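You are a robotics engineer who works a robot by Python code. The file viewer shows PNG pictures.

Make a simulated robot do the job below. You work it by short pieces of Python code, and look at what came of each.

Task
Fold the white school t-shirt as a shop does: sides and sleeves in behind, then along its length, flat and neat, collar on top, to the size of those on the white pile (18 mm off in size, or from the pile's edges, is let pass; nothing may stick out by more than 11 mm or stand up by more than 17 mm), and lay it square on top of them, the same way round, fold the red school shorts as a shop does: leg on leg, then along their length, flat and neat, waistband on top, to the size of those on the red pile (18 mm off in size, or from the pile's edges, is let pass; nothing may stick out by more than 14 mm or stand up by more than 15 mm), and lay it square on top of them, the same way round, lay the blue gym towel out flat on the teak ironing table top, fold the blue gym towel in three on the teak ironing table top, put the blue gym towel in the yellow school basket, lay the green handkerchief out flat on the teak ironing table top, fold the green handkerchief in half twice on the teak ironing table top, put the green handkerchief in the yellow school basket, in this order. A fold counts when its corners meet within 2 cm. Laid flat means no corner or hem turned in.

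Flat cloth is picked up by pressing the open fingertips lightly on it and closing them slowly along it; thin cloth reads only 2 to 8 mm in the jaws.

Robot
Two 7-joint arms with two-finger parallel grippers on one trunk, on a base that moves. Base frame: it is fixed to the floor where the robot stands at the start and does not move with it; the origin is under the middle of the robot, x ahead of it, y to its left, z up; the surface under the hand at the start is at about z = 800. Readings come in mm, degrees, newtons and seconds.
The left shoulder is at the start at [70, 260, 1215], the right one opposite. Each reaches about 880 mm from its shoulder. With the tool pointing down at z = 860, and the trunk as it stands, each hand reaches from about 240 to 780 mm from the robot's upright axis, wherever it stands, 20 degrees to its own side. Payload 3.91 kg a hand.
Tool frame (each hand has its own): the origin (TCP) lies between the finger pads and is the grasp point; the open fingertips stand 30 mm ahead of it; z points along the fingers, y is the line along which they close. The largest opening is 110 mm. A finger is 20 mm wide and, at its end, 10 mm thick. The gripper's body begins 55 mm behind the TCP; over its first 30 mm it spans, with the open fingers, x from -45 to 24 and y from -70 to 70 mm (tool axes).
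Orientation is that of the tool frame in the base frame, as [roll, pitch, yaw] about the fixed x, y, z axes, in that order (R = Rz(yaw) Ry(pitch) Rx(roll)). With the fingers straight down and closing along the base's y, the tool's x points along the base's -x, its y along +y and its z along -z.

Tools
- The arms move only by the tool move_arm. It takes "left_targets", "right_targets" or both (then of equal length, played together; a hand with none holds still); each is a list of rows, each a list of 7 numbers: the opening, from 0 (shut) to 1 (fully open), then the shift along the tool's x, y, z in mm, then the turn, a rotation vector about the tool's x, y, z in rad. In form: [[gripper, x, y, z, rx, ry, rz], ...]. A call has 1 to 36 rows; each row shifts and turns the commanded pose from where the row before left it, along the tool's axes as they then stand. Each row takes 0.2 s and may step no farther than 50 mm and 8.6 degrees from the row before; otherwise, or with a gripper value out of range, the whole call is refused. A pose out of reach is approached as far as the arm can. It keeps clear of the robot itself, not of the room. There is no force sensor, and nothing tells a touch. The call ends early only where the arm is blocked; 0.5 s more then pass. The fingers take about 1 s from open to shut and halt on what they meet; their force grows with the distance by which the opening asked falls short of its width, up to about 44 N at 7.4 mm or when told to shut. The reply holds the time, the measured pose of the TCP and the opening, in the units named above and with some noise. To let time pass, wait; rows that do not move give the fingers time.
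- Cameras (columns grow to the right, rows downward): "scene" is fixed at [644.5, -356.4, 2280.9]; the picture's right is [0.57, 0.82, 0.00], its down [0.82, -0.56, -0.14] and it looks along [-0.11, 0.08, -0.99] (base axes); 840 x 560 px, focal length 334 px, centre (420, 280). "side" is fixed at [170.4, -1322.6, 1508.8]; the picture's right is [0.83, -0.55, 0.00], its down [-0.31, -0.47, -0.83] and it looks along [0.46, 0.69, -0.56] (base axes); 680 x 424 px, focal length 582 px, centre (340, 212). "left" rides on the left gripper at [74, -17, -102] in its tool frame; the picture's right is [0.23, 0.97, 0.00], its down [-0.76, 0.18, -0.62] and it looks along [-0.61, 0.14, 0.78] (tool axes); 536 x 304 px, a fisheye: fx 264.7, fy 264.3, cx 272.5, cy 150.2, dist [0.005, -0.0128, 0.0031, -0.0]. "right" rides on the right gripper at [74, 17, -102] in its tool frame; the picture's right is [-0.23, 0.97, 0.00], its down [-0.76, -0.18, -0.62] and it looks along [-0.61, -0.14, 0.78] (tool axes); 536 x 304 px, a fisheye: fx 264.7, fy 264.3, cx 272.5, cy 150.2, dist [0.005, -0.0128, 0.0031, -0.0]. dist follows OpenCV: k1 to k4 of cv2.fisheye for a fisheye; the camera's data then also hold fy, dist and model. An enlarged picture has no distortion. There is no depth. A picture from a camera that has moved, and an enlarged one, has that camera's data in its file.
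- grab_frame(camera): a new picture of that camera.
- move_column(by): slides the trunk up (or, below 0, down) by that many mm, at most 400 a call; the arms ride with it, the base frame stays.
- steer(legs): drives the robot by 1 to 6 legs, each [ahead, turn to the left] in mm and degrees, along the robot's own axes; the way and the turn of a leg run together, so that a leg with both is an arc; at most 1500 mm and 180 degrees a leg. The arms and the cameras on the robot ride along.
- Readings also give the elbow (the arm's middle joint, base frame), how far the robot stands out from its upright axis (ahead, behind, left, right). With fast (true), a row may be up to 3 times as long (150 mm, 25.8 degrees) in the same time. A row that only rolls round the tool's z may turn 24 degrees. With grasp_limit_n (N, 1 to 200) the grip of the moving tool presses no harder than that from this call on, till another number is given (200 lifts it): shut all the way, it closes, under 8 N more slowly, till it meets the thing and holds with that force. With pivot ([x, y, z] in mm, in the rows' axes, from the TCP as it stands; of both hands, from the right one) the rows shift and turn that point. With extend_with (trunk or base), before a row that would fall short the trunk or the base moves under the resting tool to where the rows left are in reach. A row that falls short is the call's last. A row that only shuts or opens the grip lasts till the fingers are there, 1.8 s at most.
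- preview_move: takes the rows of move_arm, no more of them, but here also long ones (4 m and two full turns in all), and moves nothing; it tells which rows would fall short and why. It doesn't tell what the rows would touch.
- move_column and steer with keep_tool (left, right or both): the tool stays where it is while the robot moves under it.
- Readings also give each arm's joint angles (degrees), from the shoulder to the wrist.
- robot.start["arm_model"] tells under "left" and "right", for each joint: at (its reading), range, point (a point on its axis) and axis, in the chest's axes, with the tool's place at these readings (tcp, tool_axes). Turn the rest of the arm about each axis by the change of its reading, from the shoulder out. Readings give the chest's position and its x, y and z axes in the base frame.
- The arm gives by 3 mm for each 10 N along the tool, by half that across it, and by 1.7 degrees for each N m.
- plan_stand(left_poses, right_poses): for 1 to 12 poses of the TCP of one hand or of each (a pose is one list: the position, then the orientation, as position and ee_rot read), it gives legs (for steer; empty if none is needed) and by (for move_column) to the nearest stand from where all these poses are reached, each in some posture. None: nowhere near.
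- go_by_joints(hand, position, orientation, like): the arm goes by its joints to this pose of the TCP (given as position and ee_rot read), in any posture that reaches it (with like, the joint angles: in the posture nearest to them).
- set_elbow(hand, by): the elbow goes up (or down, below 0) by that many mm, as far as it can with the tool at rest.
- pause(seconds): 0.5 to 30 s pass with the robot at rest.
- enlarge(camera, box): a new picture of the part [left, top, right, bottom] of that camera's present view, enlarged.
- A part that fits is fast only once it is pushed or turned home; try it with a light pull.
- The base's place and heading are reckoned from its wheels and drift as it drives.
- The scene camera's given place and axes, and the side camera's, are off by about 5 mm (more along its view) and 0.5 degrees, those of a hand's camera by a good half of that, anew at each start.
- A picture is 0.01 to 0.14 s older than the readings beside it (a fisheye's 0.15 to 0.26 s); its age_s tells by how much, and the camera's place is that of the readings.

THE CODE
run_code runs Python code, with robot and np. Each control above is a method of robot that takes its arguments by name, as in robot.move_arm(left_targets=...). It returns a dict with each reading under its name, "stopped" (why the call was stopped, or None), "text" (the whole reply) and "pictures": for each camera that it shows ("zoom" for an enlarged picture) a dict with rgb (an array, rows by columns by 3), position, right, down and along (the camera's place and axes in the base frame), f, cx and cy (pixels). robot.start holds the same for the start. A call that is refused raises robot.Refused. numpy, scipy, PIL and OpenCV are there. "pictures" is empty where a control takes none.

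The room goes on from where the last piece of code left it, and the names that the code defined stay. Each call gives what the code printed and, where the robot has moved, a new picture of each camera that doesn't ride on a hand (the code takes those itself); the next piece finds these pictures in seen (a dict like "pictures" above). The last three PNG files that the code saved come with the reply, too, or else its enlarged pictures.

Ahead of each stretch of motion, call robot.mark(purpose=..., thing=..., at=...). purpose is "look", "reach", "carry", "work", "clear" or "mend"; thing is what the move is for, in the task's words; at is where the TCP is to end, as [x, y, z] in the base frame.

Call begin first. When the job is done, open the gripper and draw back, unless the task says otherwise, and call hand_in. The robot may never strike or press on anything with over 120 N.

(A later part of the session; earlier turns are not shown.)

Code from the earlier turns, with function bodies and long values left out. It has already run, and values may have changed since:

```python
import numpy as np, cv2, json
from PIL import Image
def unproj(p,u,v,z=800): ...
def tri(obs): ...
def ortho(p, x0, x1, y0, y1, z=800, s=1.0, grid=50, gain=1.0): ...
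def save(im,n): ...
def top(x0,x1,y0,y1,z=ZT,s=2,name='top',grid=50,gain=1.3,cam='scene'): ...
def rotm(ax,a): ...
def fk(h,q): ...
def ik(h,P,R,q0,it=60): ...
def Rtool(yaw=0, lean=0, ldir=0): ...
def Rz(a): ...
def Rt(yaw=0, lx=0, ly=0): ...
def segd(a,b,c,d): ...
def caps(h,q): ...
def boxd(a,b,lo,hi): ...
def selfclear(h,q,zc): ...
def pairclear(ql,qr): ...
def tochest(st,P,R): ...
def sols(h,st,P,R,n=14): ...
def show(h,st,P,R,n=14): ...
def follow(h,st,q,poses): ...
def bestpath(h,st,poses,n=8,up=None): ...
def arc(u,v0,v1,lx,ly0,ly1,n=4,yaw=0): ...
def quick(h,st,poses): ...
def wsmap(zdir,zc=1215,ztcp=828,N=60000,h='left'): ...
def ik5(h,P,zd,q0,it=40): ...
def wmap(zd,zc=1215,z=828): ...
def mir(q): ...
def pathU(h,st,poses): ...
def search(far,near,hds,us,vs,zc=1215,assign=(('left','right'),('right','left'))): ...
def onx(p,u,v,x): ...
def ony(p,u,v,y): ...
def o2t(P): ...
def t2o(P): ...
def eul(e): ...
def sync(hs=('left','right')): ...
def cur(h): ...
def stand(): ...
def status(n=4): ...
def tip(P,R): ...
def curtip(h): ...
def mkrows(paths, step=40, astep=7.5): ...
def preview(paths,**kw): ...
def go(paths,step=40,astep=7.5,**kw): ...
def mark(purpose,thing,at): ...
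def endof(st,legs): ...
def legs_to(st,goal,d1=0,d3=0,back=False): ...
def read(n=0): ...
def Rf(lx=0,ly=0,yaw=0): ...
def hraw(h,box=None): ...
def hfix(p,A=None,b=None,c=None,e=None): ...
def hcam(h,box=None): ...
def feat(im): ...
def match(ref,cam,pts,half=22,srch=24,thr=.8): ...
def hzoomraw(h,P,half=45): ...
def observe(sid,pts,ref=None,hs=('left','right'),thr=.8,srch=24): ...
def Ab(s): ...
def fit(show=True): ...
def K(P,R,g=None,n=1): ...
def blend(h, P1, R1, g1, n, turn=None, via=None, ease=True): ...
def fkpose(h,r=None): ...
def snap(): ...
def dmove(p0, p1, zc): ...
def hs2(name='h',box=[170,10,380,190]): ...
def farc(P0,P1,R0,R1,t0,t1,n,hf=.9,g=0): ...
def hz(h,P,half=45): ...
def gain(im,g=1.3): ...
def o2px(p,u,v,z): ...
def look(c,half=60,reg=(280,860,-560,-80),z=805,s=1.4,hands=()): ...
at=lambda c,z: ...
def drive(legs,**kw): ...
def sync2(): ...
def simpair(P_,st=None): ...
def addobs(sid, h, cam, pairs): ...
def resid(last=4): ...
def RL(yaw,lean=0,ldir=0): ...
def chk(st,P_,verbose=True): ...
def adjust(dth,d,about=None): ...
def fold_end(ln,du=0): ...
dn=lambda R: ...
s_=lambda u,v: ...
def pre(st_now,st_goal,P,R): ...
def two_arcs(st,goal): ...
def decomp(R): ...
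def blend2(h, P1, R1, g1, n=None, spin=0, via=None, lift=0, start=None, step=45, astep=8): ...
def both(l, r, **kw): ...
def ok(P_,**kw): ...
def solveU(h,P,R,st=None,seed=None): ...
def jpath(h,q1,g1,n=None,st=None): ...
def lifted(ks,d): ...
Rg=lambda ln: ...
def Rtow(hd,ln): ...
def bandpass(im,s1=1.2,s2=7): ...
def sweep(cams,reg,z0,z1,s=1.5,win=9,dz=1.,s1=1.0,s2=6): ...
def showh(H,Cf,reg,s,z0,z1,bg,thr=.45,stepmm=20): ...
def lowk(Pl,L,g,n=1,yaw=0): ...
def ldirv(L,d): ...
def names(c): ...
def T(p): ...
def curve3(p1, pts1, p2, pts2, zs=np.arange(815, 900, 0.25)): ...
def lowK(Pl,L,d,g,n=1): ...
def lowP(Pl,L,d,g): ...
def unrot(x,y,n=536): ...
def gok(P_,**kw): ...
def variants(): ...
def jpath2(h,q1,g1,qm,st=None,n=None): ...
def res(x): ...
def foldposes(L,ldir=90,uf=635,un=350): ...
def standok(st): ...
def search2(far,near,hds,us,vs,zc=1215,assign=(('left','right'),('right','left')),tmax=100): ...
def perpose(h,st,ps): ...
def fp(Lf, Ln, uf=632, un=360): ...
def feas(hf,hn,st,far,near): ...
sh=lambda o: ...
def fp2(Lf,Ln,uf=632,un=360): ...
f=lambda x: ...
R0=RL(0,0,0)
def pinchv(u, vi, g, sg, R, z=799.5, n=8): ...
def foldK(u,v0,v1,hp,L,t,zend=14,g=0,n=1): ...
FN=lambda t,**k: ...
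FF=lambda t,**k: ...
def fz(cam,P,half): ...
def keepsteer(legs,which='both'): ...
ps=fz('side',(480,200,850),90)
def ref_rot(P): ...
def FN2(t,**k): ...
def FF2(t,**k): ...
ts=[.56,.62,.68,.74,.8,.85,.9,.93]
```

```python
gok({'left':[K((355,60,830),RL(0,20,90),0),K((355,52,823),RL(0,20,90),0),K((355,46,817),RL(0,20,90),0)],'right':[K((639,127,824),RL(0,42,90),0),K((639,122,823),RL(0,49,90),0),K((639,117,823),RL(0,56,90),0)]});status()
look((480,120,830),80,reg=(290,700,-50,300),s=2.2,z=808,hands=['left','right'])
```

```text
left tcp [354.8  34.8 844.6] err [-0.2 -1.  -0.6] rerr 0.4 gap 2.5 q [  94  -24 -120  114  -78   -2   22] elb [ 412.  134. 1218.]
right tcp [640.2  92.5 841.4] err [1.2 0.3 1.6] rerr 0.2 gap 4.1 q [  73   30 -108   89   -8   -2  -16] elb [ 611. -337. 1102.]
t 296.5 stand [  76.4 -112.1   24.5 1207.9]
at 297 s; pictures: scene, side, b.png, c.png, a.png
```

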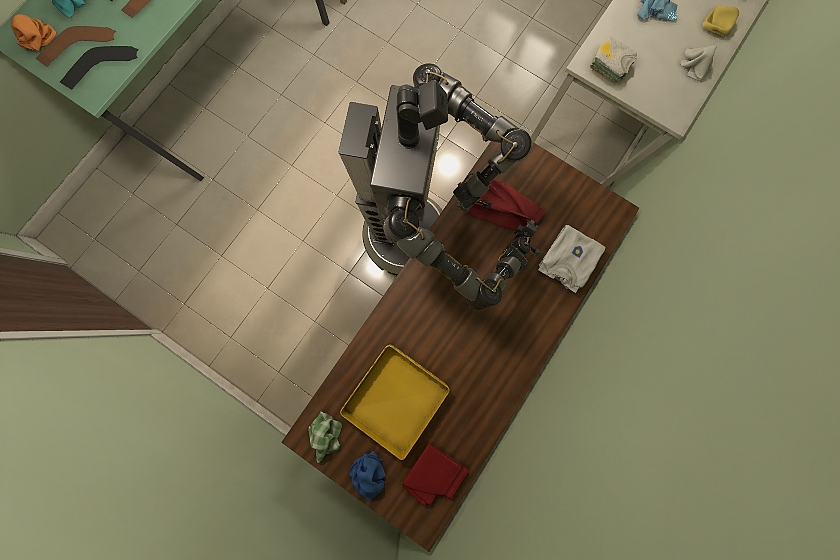

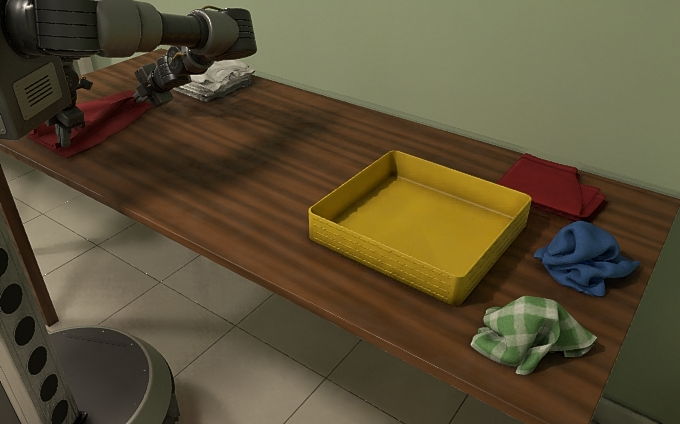

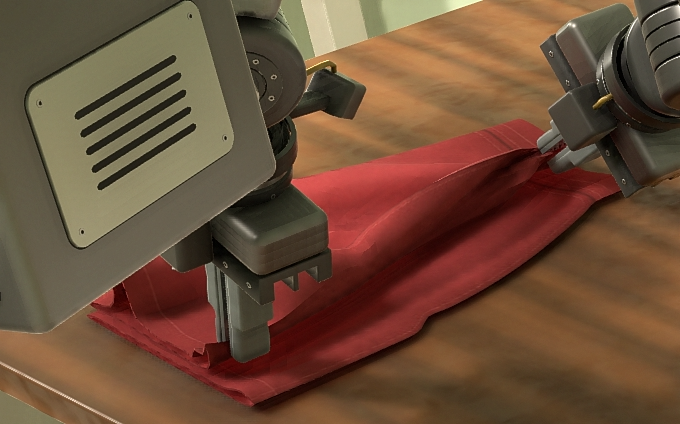

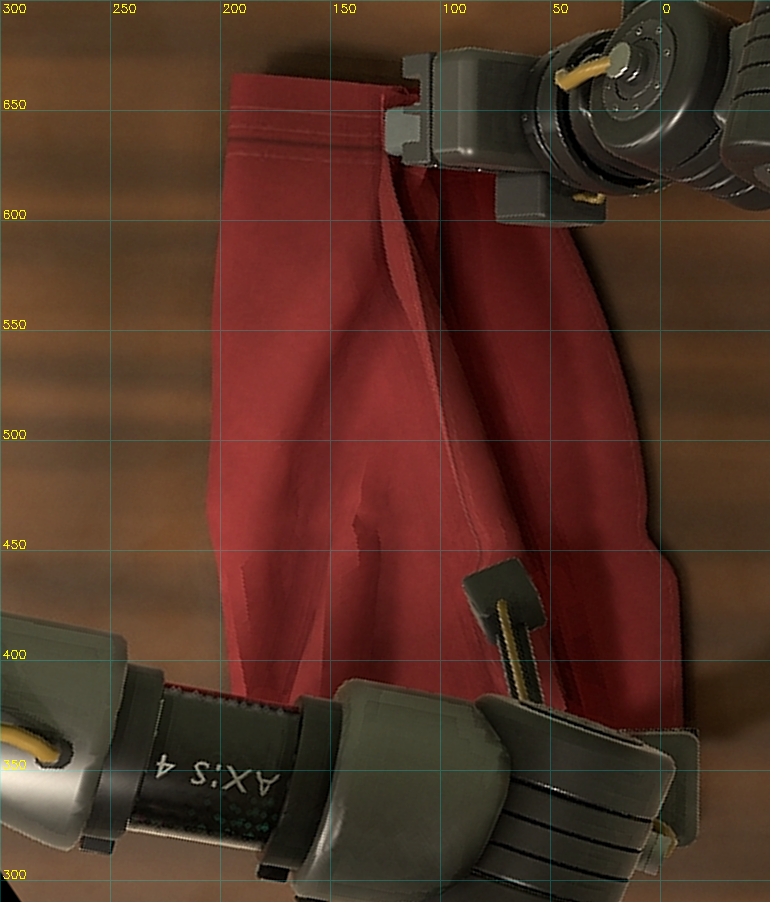

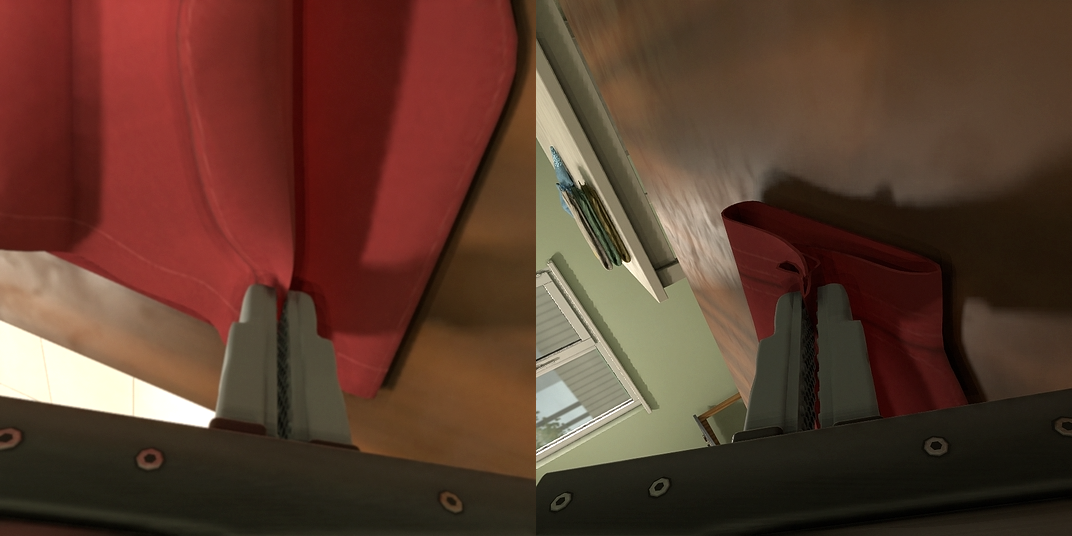

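```python
mark('clear','red school shorts',(639,30,860))
Pl=np.array([639,116,821.5]);dR=90
R_=[lowK(Pl,56,90,8),lowK(Pl,56,90,16),lowK(Pl,56,90,24),lowK(Pl,56,90,24),lowK(Pl+[0,-14,1],54,90,24),lowK(Pl+[0,-30,2],52,90,24),lowK(Pl+[0,-48,4],50,90,24),lowK(Pl+[0,-62,12],46,90,24)]
L_=[K((355,48-g/2,z),RL(0,l,90),g) for g,z,l in((8,817,17),(16,816,13),(26,815,9),(36,815,6),(40,815,5),(40,815,5),(40,815,5),(40,815,5))]
gok({'left':L_,'right':R_});status()
look((480,120,830),80,reg=(290,700,-50,300),s=2.2,z=808,hands=['left','right'])
```

```text
left tcp [353.6  25.2 846.1] err [-1.4 -0.1  1.2] rerr 0.2 gap 39.5 q [  93  -13 -117  120  -70  -10   16] elb [ 412.  205. 1214.]
right tcp [637.9  39.4 863.6] err [-1.1 -1.4  0.6] rerr 0.3 gap 24.4 q [  81   35 -111   98  -19   -5  -10] elb [ 620. -364. 1149.]
t 299.2 stand [  76.2 -111.3   24.5 1210.7]
at 299 s; pictures: scene, side, b.png, c.png, a.png
```

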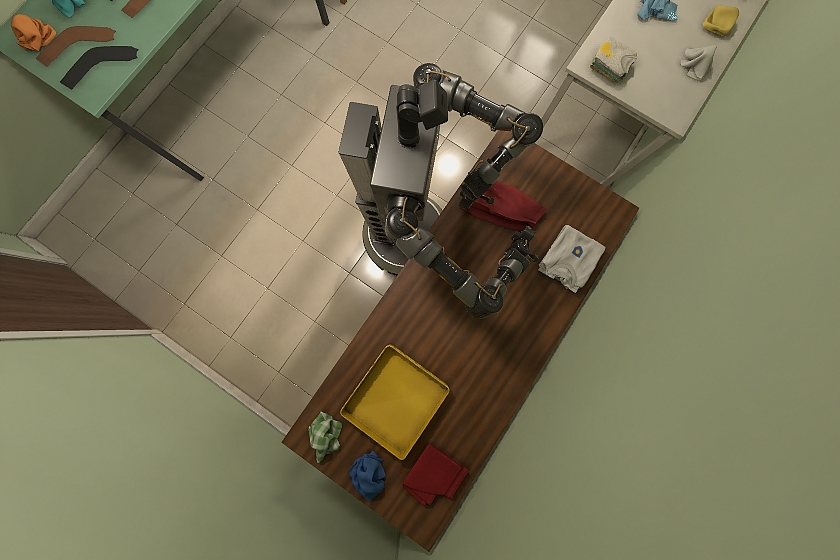

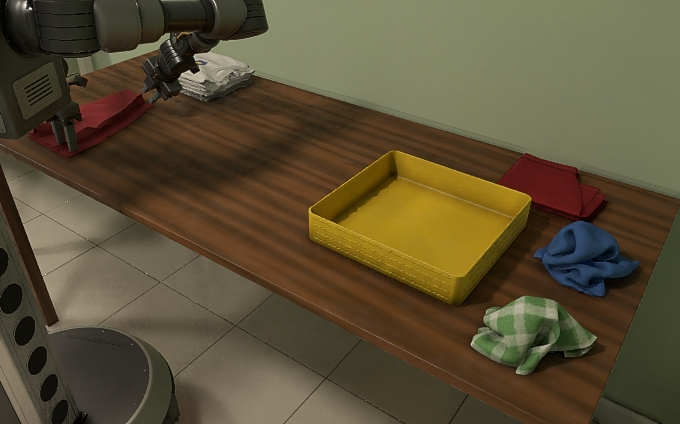

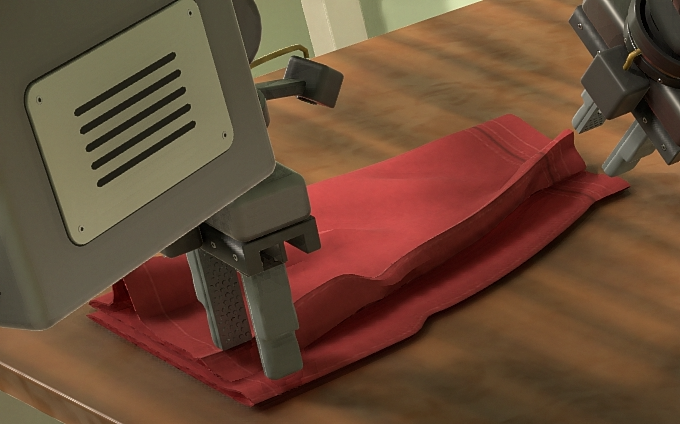

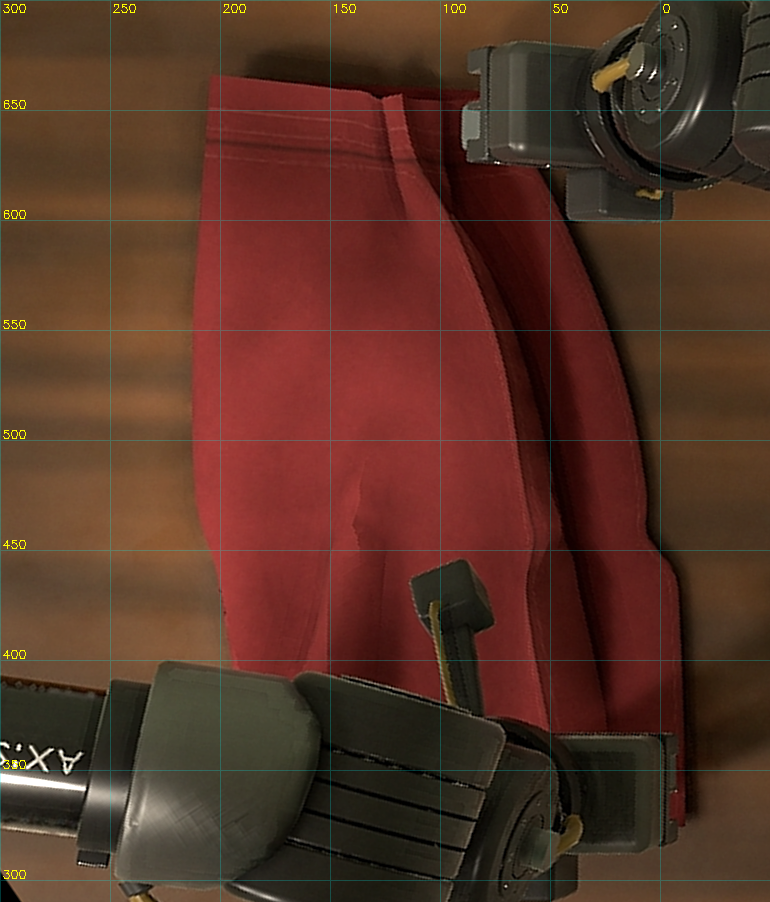

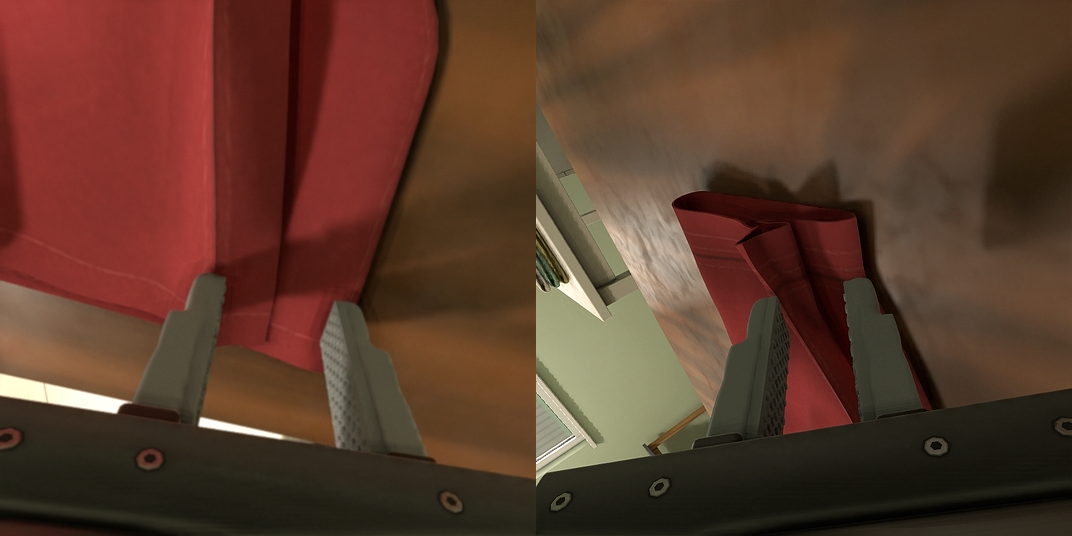

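```python
mark('work','red school shorts',(355,-25,840))
Rr=RL(0,12,90)
R_=[K((636,72,866),RL(0,38,90),16),K((632,100,872),RL(0,31,90),6),K((628,128,862),RL(0,24,90),0),K((626,142,842),RL(0,17,90),0),K((626,142,822),Rr,0),K((627,126,819),Rr,0),K((628,108,818),Rr,0),K((629,90,817),Rr,0),K((630,72,816),Rr,0),K((630,56,817),Rr,0)]
L_=[K((355,28,815),RL(0,5,90),40),K((356,32,816),RL(0,3,90),40),K((357,37,815),R0,40),K((358,39,812),R0,40),K((358,37,809),R0,40),K((358,24,809),R0,40),K((358,10,809),R0,40),K((358,-4,809),R0,40),K((358,-18,808.5),R0,40),K((358,-30,809),R0,40)]
gok({'left':L_,'right':R_});status()
look((480,120,830),80,reg=(290,700,-50,300),s=2.2,z=808,hands=['left','right'])
```

```text
left tcp [356.9 -31.  839.2] err [-1.1 -1.   0.2] rerr 0.3 gap 39.5 q [  89  -17 -115  114  -68  -10   15] elb [ 411.  177. 1195.]
right tcp [630.5  50.6 848.1] err [0.5 0.9 1.8] rerr 0.4 gap 0.0 q [  91   13 -117   84  -52    2    7] elb [ 614. -216. 1208.]
t 301.9 stand [  75.9 -110.9   24.5 1216. ]
at 302 s; pictures: scene, side, b.png, c.png, a.png
```

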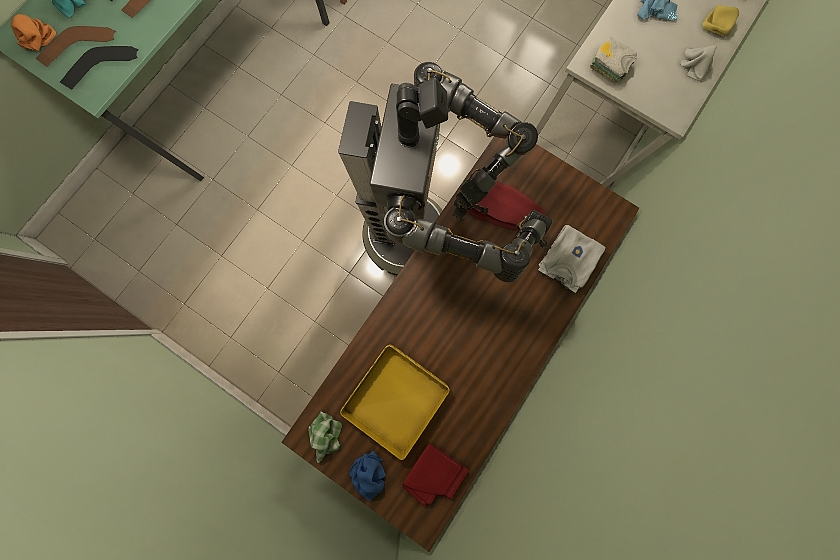

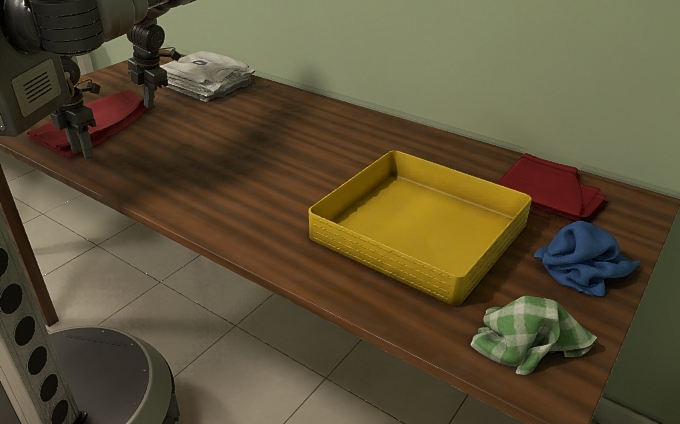

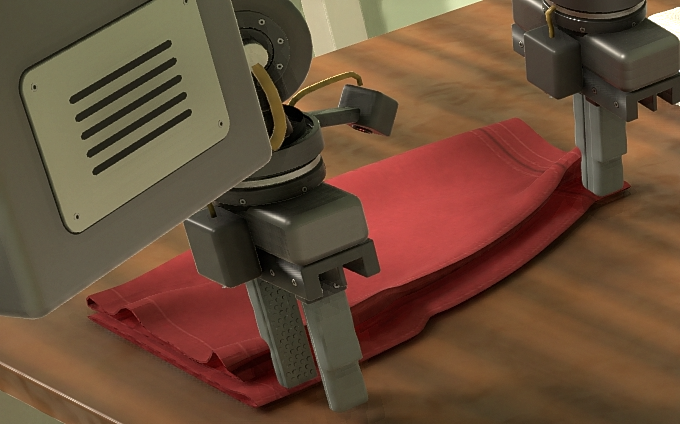

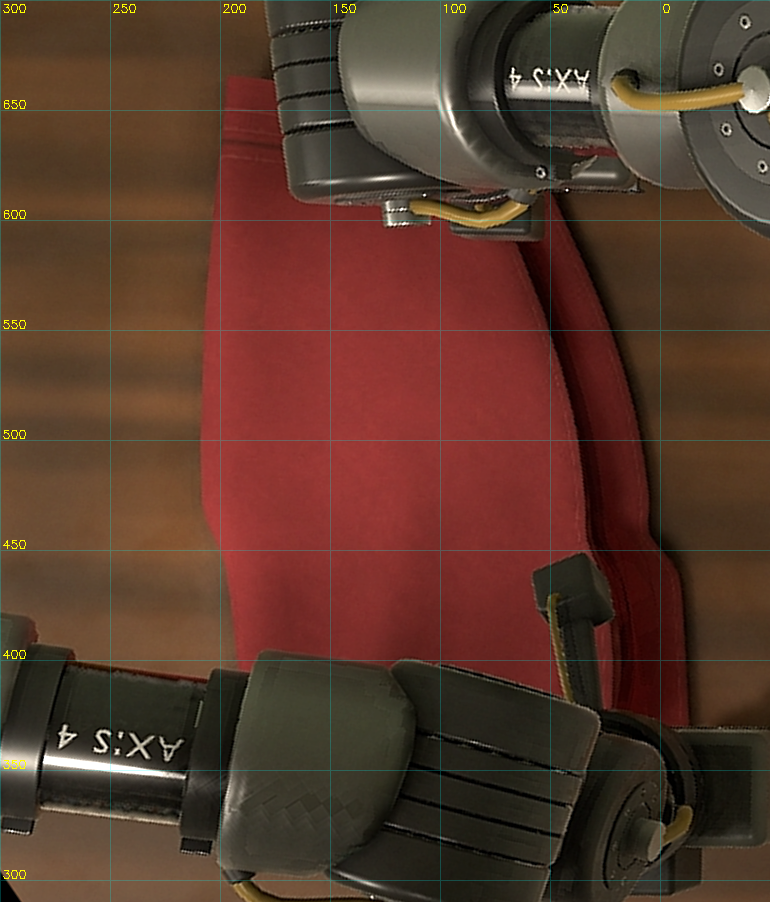

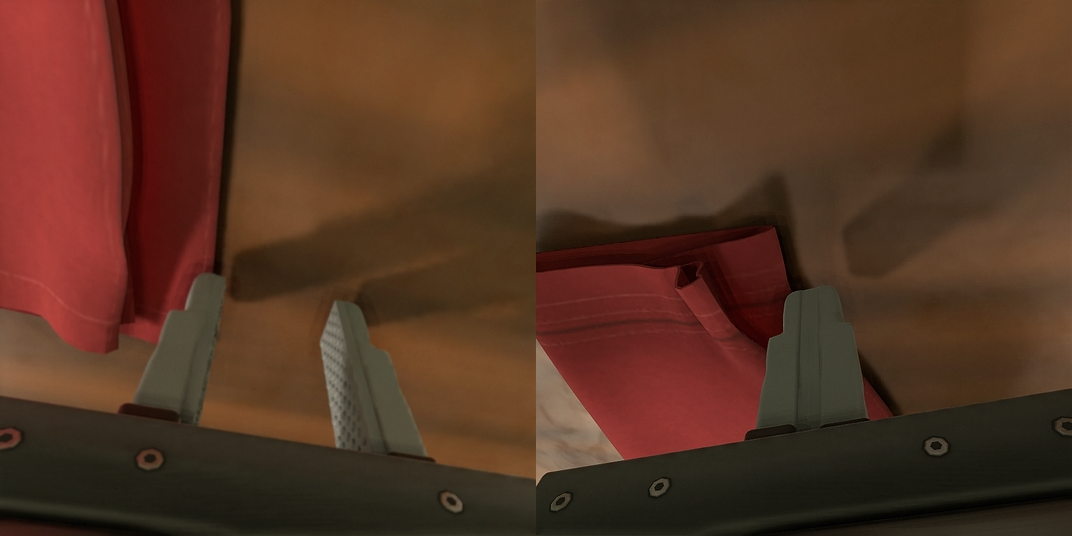

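```python
a=hz('left',(345,20,810),45);b=hz('right',(645,95,820),45)
save(gain(np.hstack([a['rgb'],b['rgb']]),1.6),'a')
save(gain(fz('side',(340,60,810),26)['rgb'],1.9),'b');save(gain(fz('side',(580,60,815),30)['rgb'],1.9),'c')
```

```text
at 302 s; pictures: a.png, b.png, c.png
```

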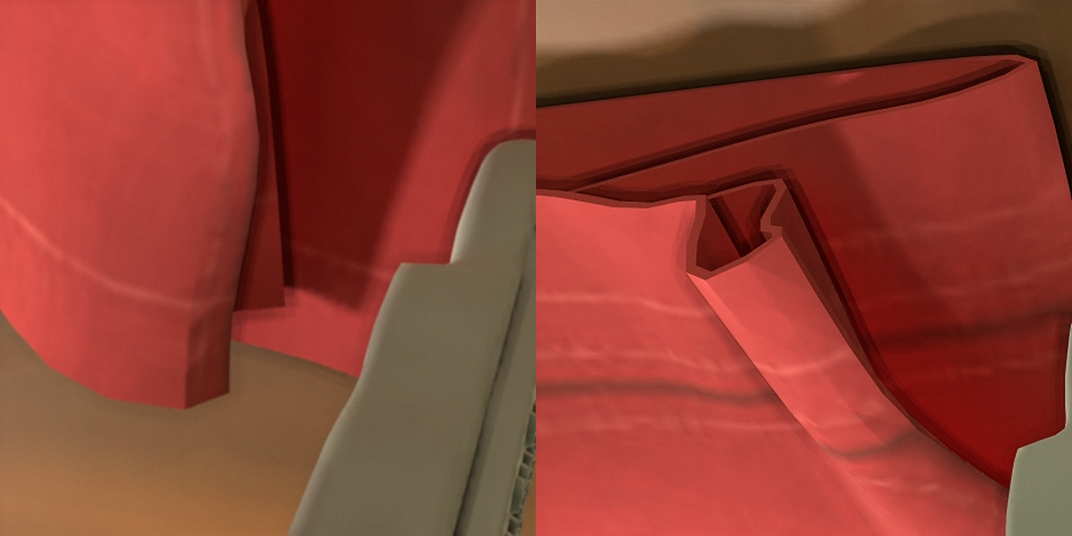

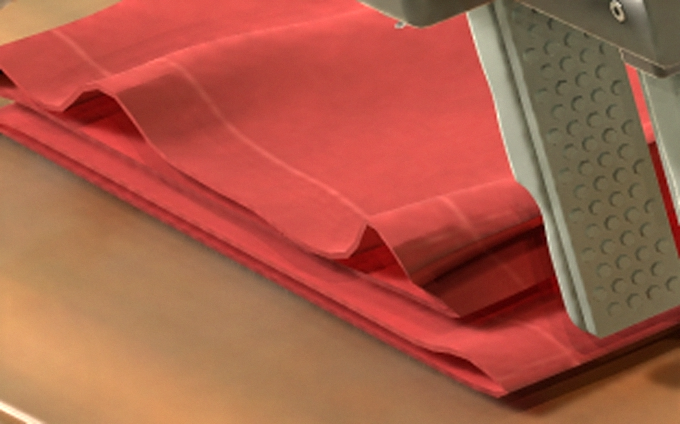

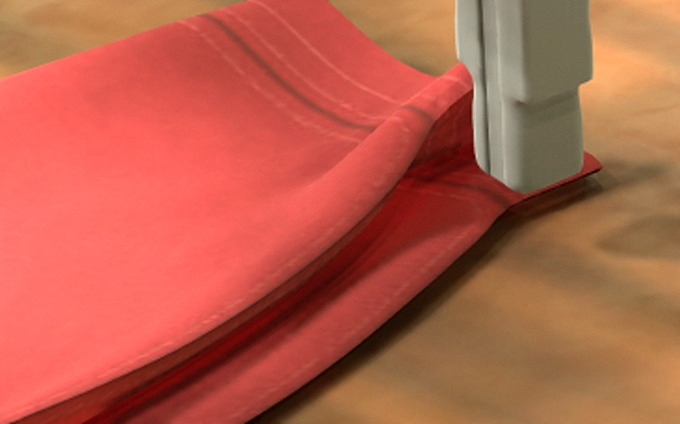

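```python
s1=fz('side',(340,60,810),26);s2=fz('side',(580,60,815),30)
print('ridge hem',tri([(s1,368,218),(a,186,408)]),tri([(s1,380,230),(a,230,392)]))
print('crease hem',tri([(s1,457,316),(a,284,305)]))
print('waist tab',tri([(s2,458,63),(b,164,275)]),tri([(s2,470,70),(b,239,237)]))
print('lower waist corner',tri([(s2,601,168),(b,498,58)]))
A=hcam('left');B=hcam('right')
save(np.hstack([ortho(A,300,480,-40,120,806,4,20,1.5),ortho(A,300,480,-40,120,820,4,20,1.5)]),'a')
save(np.hstack([ortho(B,520,690,0,160,806,4,20,1.5),ortho(B,520,690,0,160,828,4,20,1.5)]),'b')
```

```text
ridge hem (array([331.39,  30.65, 821.09]), [2.487698003575494, 2.4876980035755745]) (array([332.06,  27.16, 818.87]), [3.39429171780574, 3.3942917178058223])
crease hem (array([336.71,  23.15, 801.49]), [0.2274836494906891, 0.22748364949074648])
waist tab (array([651.07, 105.96, 821.98]), [2.0728083806330577, 2.0728083806328836]) (array([651.61,  98.97, 819.87]), [0.5019316457675159, 0.5019316457673991])
lower waist corner (array([661.52,  69.43, 797.74]), [2.681192183619973, 2.681192183619944])
at 302 s; pictures: a.png, b.png
```

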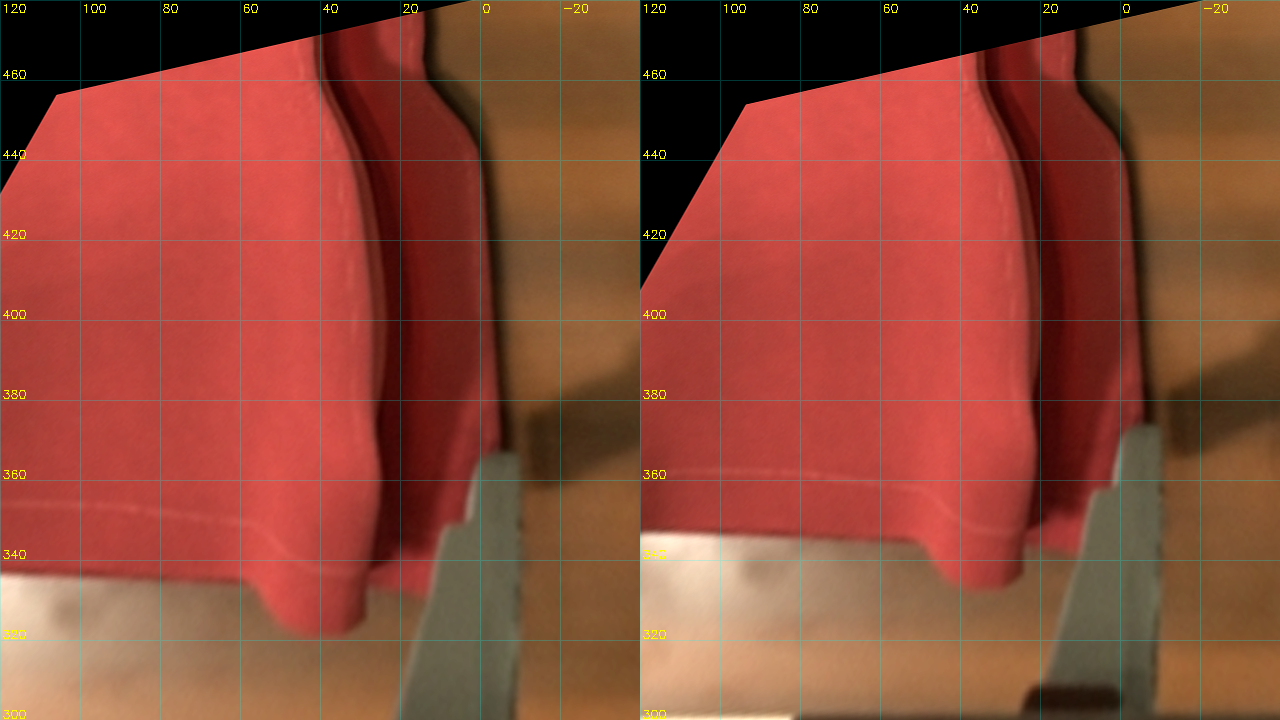

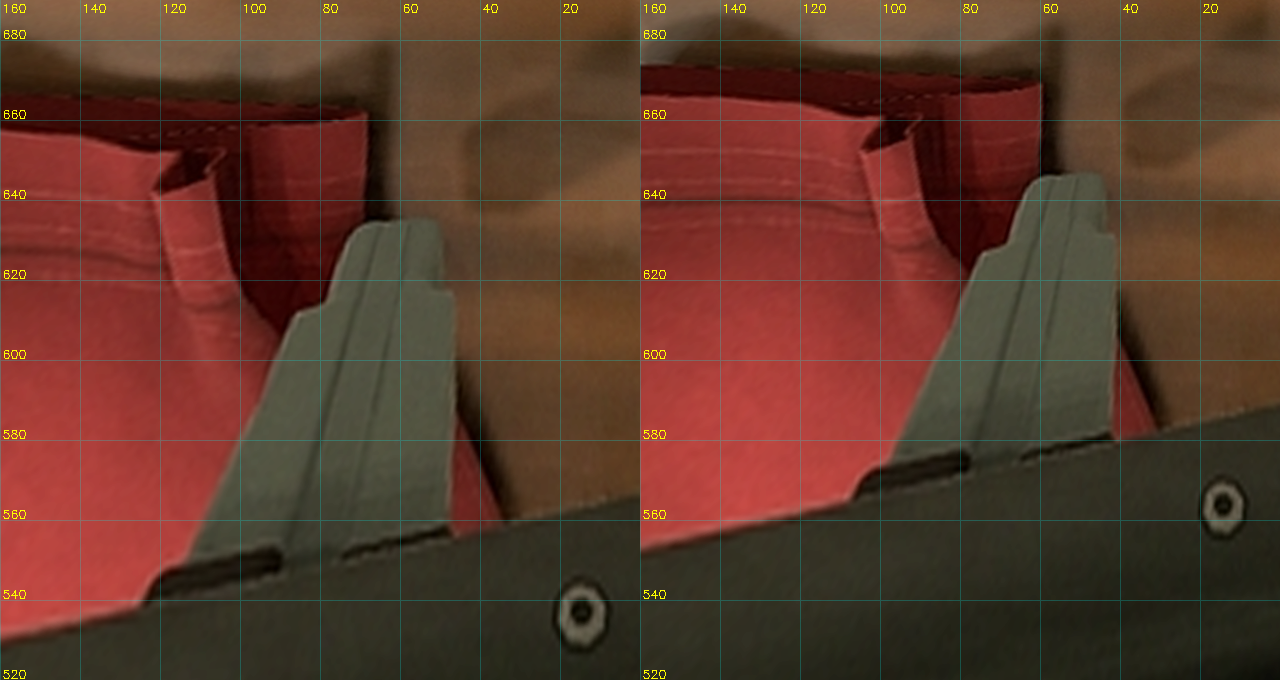

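```python
mark('mend','red school shorts',(352,5,840))
L_=[K((357,-26,828),R0,38),K((355,0,842),R0,34),K((353,26,840),R0,32),K((352,34,826),R0,32),K((352,34,812),R0,32),K((352,32,811.5),R0,18,2),K((352,30,811.5),R0,5,2),K((352,30,812),R0,0,2)]
R_=[K((632,58,834),RL(0,9,90),6),K((635,76,848),RL(0,5,90),18),K((637,96,846),R0,30),K((638,102,832),R0,30),K((638,102,814),R0,30),K((638,101,813.5),R0,17,2),K((638,100,813.5),R0,5,2),K((638,100,814),R0,0,2)]
gok({'left':L_,'right':R_});status();hs2('a',[170,10,380,190])
L_=[K((351,24,815),RL(0,3,90),0),K((350,16,816),RL(0,6,90),0),K((349,9,814),RL(0,8,90),0),K((348,3,810),RL(0,8,90),0)]
R_=[K((640,96,818),RL(0,14,90),0),K((642,90,820),RL(0,28,90),0),K((644,84,819),RL(0,40,90),0),K((645,78,817),RL(0,50,90),0)]
gok({'left':L_,'right':R_});status()
h0=np.array(Image.open('a.png'));hs2('a',[170,10,380,190]);save(gain(np.vstack([h0,np.array(Image.open('a.png'))]),1.4),'a')
look((480,120,830),80,reg=(290,700,-50,300),s=2.2,z=808)
```

```text
left tcp [350.2  29.5 842. ] err [-1.8 -0.5  0. ] rerr 0.1 gap 2.6 q [  90   -8 -116  121  -68  -13   12] elb [ 404.  239. 1199.]
right tcp [637.4 100.1 845. ] err [-0.6  0.1  1. ] rerr 0.3 gap 4.5 q [  91   -5 -122   59  -62   16    3] elb [ 564. -108. 1205.]
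t 304.8 stand [  76.  -111.1   24.5 1216. ]
left tcp [347.7  -1.2 839.8] err [-0.3 -0.   0.1] rerr 0.1 gap 2.6 q [  90  -19 -116  116  -74   -8   19] elb [ 410.  163. 1200.]
right tcp [645.4  55.8 837.8] err [0.4 0.8 1.5] rerr 0.3 gap 4.3 q [  76   33 -110   92  -13   -2  -15] elb [ 613. -354. 1120.]
t 306.9 stand [  75.8 -113.1   24.5 1214.4]
at 307 s; pictures: scene, side, a.png, b.png, c.png
```

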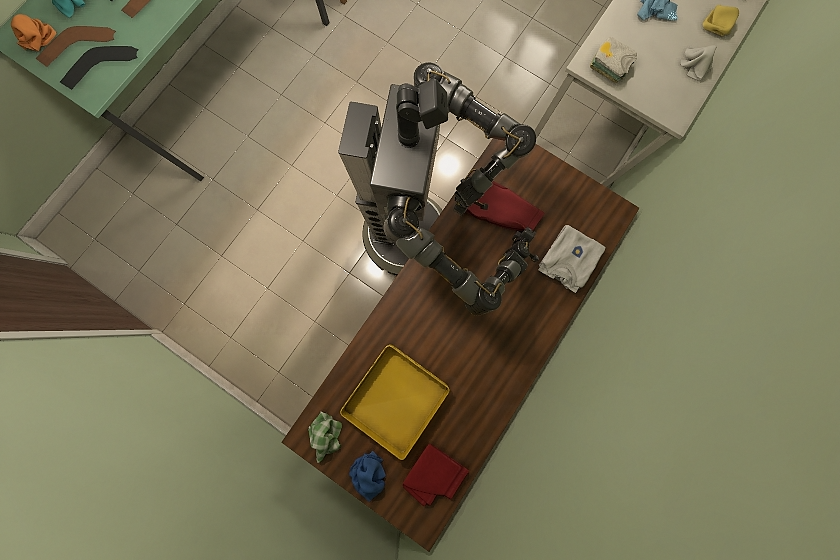

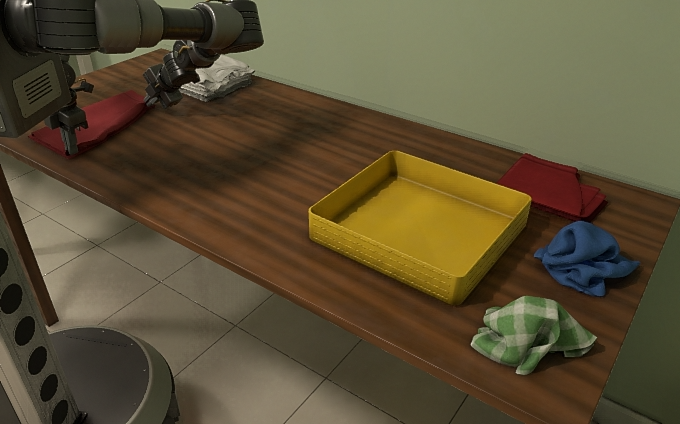

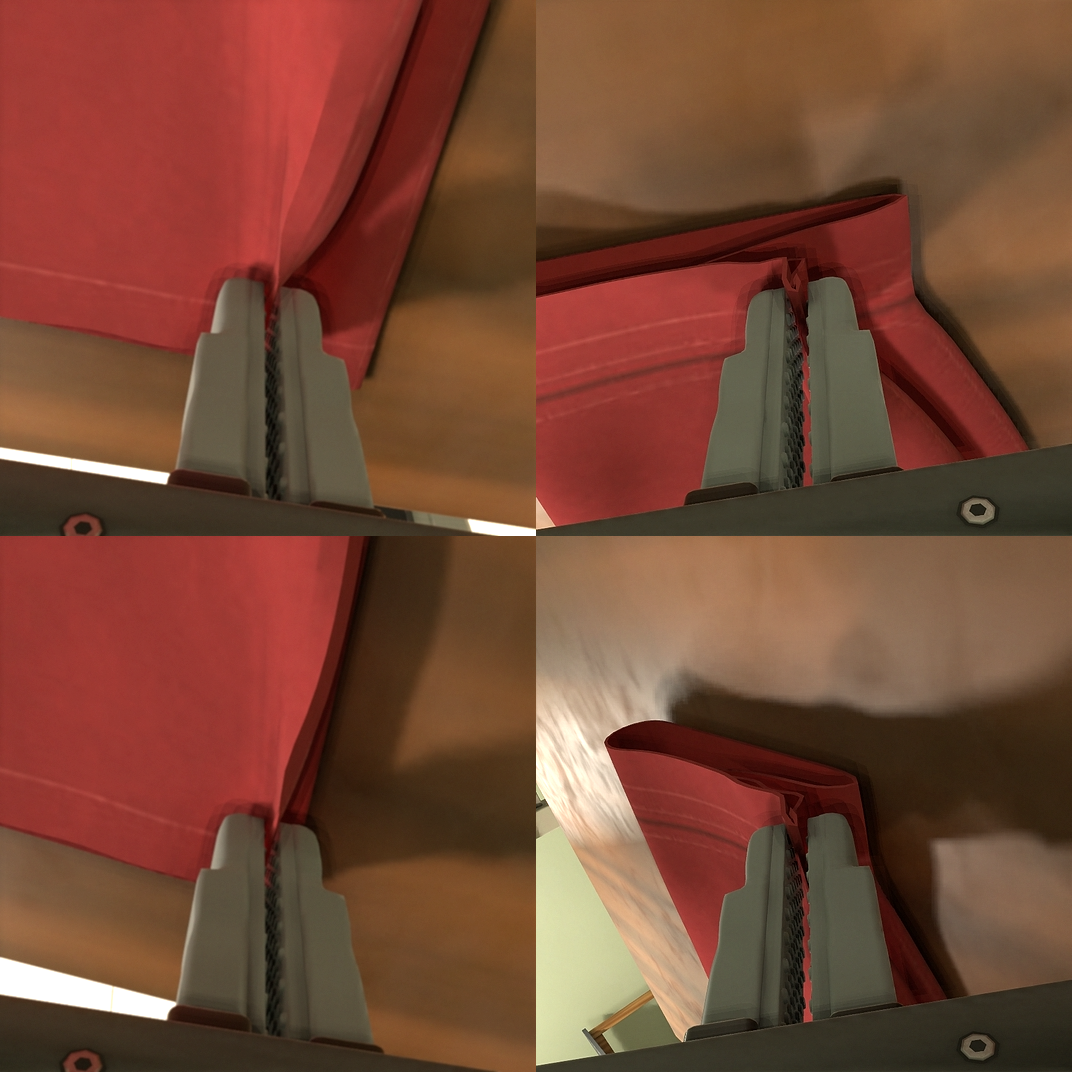

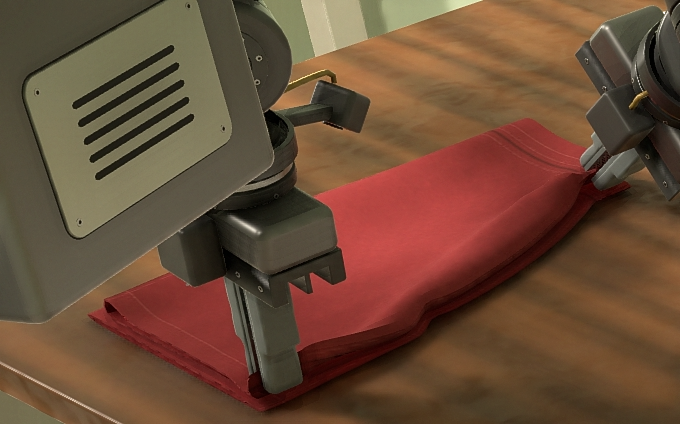

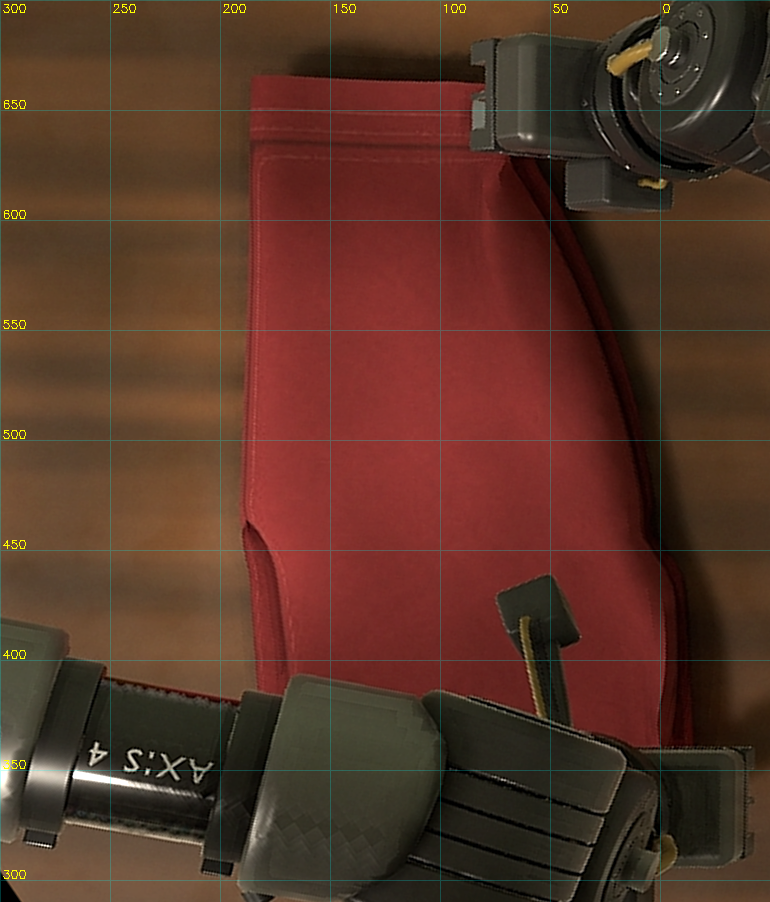

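```python
mark('work','red school shorts',(348,-28,833))
L_=[K((348,9,810),RL(0,5,90),0),K((348,7,811),RL(0,2,90),8),K((348,2,811),R0,18),K((348,-4,811),R0,30),K((348,-8,810),R0,34),K((348,-16,807),R0,34),K((348,-23,803.5),R0,34),K((348,-24,802.5),R0,34,2),K((348,-24,815),R0,34),K((352,-18,840),R0,34)]
R_=[K((645,84,818),RL(0,40,90),0),K((645,82,818),RL(0,30,90),8),K((645,77,818),RL(0,20,90),18),K((644,71,818),RL(0,10,90),28),K((644,66,816),RL(0,3,90),32),K((644,58,811),R0,32),K((644,52,806),R0,32),K((644,51,803.5),R0,32,2),K((644,51,818),R0,32),K((642,58,845),R0,30)]
gok({'left':L_,'right':R_});status()
look((480,120,830),80,reg=(290,700,-50,300),s=2.2,z=808,hands=['left','right'])
```

```text
left tcp [351.9 -19.3 869.6] err [-0.1 -1.3 -0.4] rerr 0.2 gap 33.8 q [  92  -14 -111  119  -70   -8   17] elb [ 412.  190. 1220.]
right tcp [640.6  59.2 876.8] err [-1.4  1.2  1.8] rerr 0.3 gap 29.8 q [  95    3 -119   72  -64   13    6] elb [ 588. -157. 1234.]
t 310.6 stand [  77.  -112.2   24.5 1218.5]
at 311 s; pictures: scene, side, b.png, c.png, a.png
```

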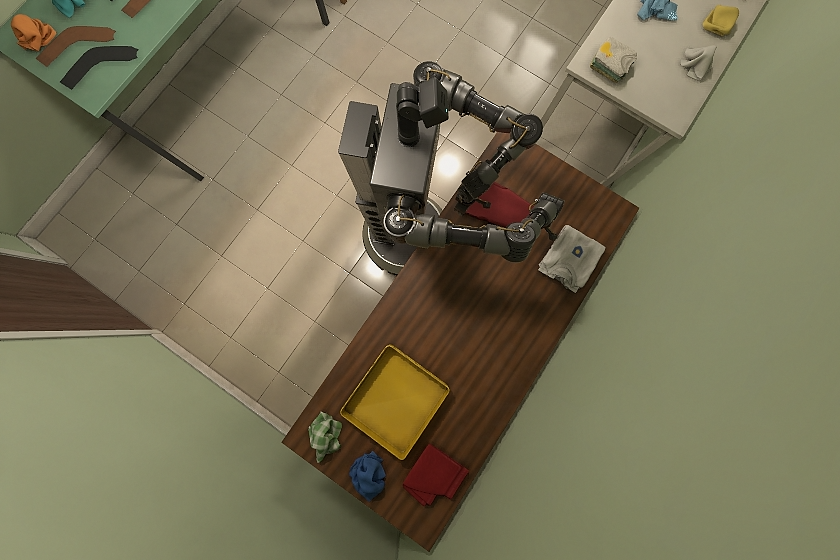

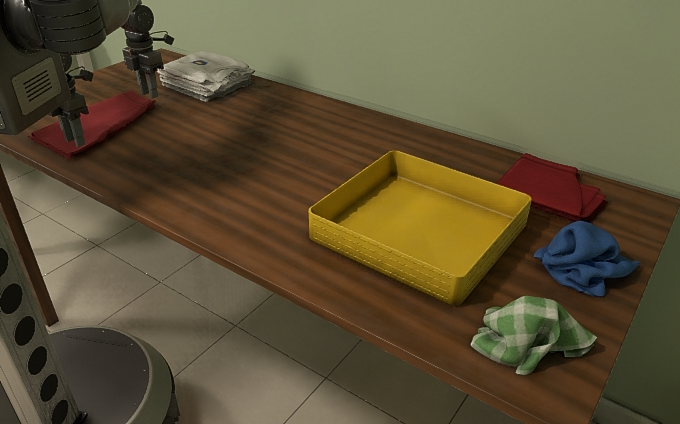

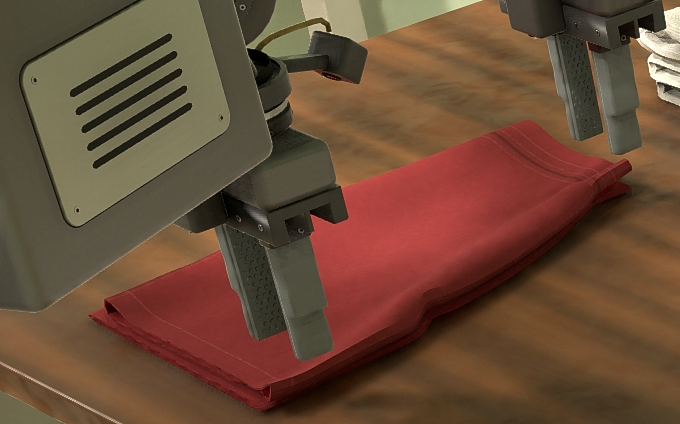

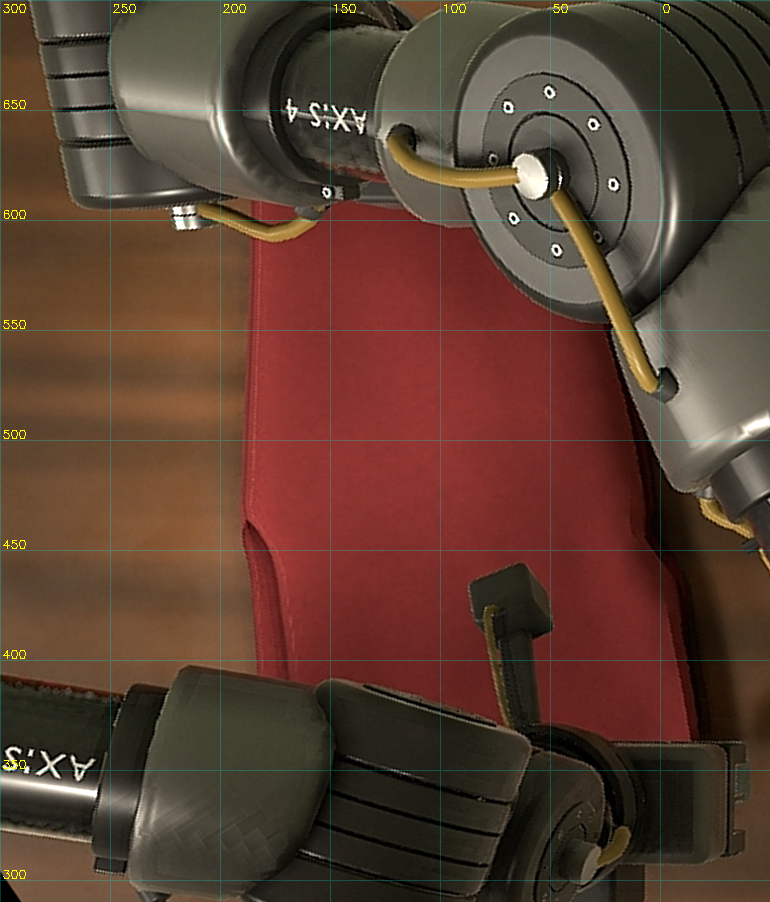

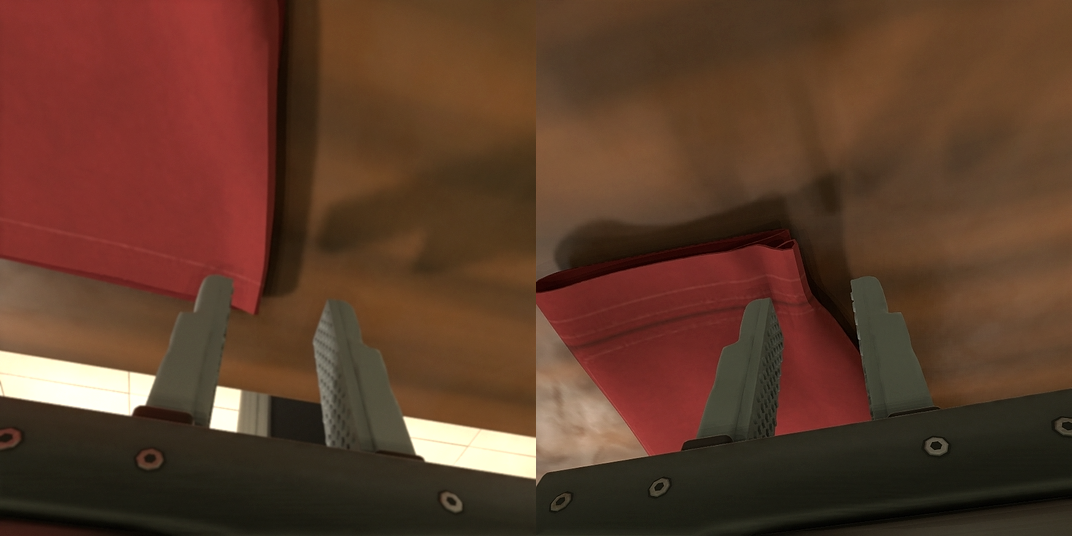

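```python
Rl=RL(90,4,-90);Rr=RL(-90,4,90)
P_=both(dict(P1=(464,168,862),R1=Rl,g1=42,spin=1,via=(370,130,880)),dict(P1=(464,26,862),R1=Rr,g1=42,spin=-1,via=(560,0,880)))
print(simpair(P_));print(ok(P_))
st=stand();print(chk(st,{'left':[K((464,168,800),Rl),K((464,168,1080),Rl)],'right':[K((464,26,800),Rr),K((464,26,1080),Rr)]}) and '')
```

```text
[125, 115, 110, 101, 85, 61, 45, 36, 32, 34, 39, 49, 57]
(True, 'every row is in reach')
[77.0, -112.0, 25.0, 1218.0] 56 {'left': (3, [[95, 10, -127, 101, -50, 0, 65], [128, 15, -114, 109, -61, 31, 71]]), 'right': (3, [[95, 0, -126, 110, -51, -9, 130], [130, 8, -108, 118, -57, 26, 138]])}
at 311 s; pictures: scene, side
```

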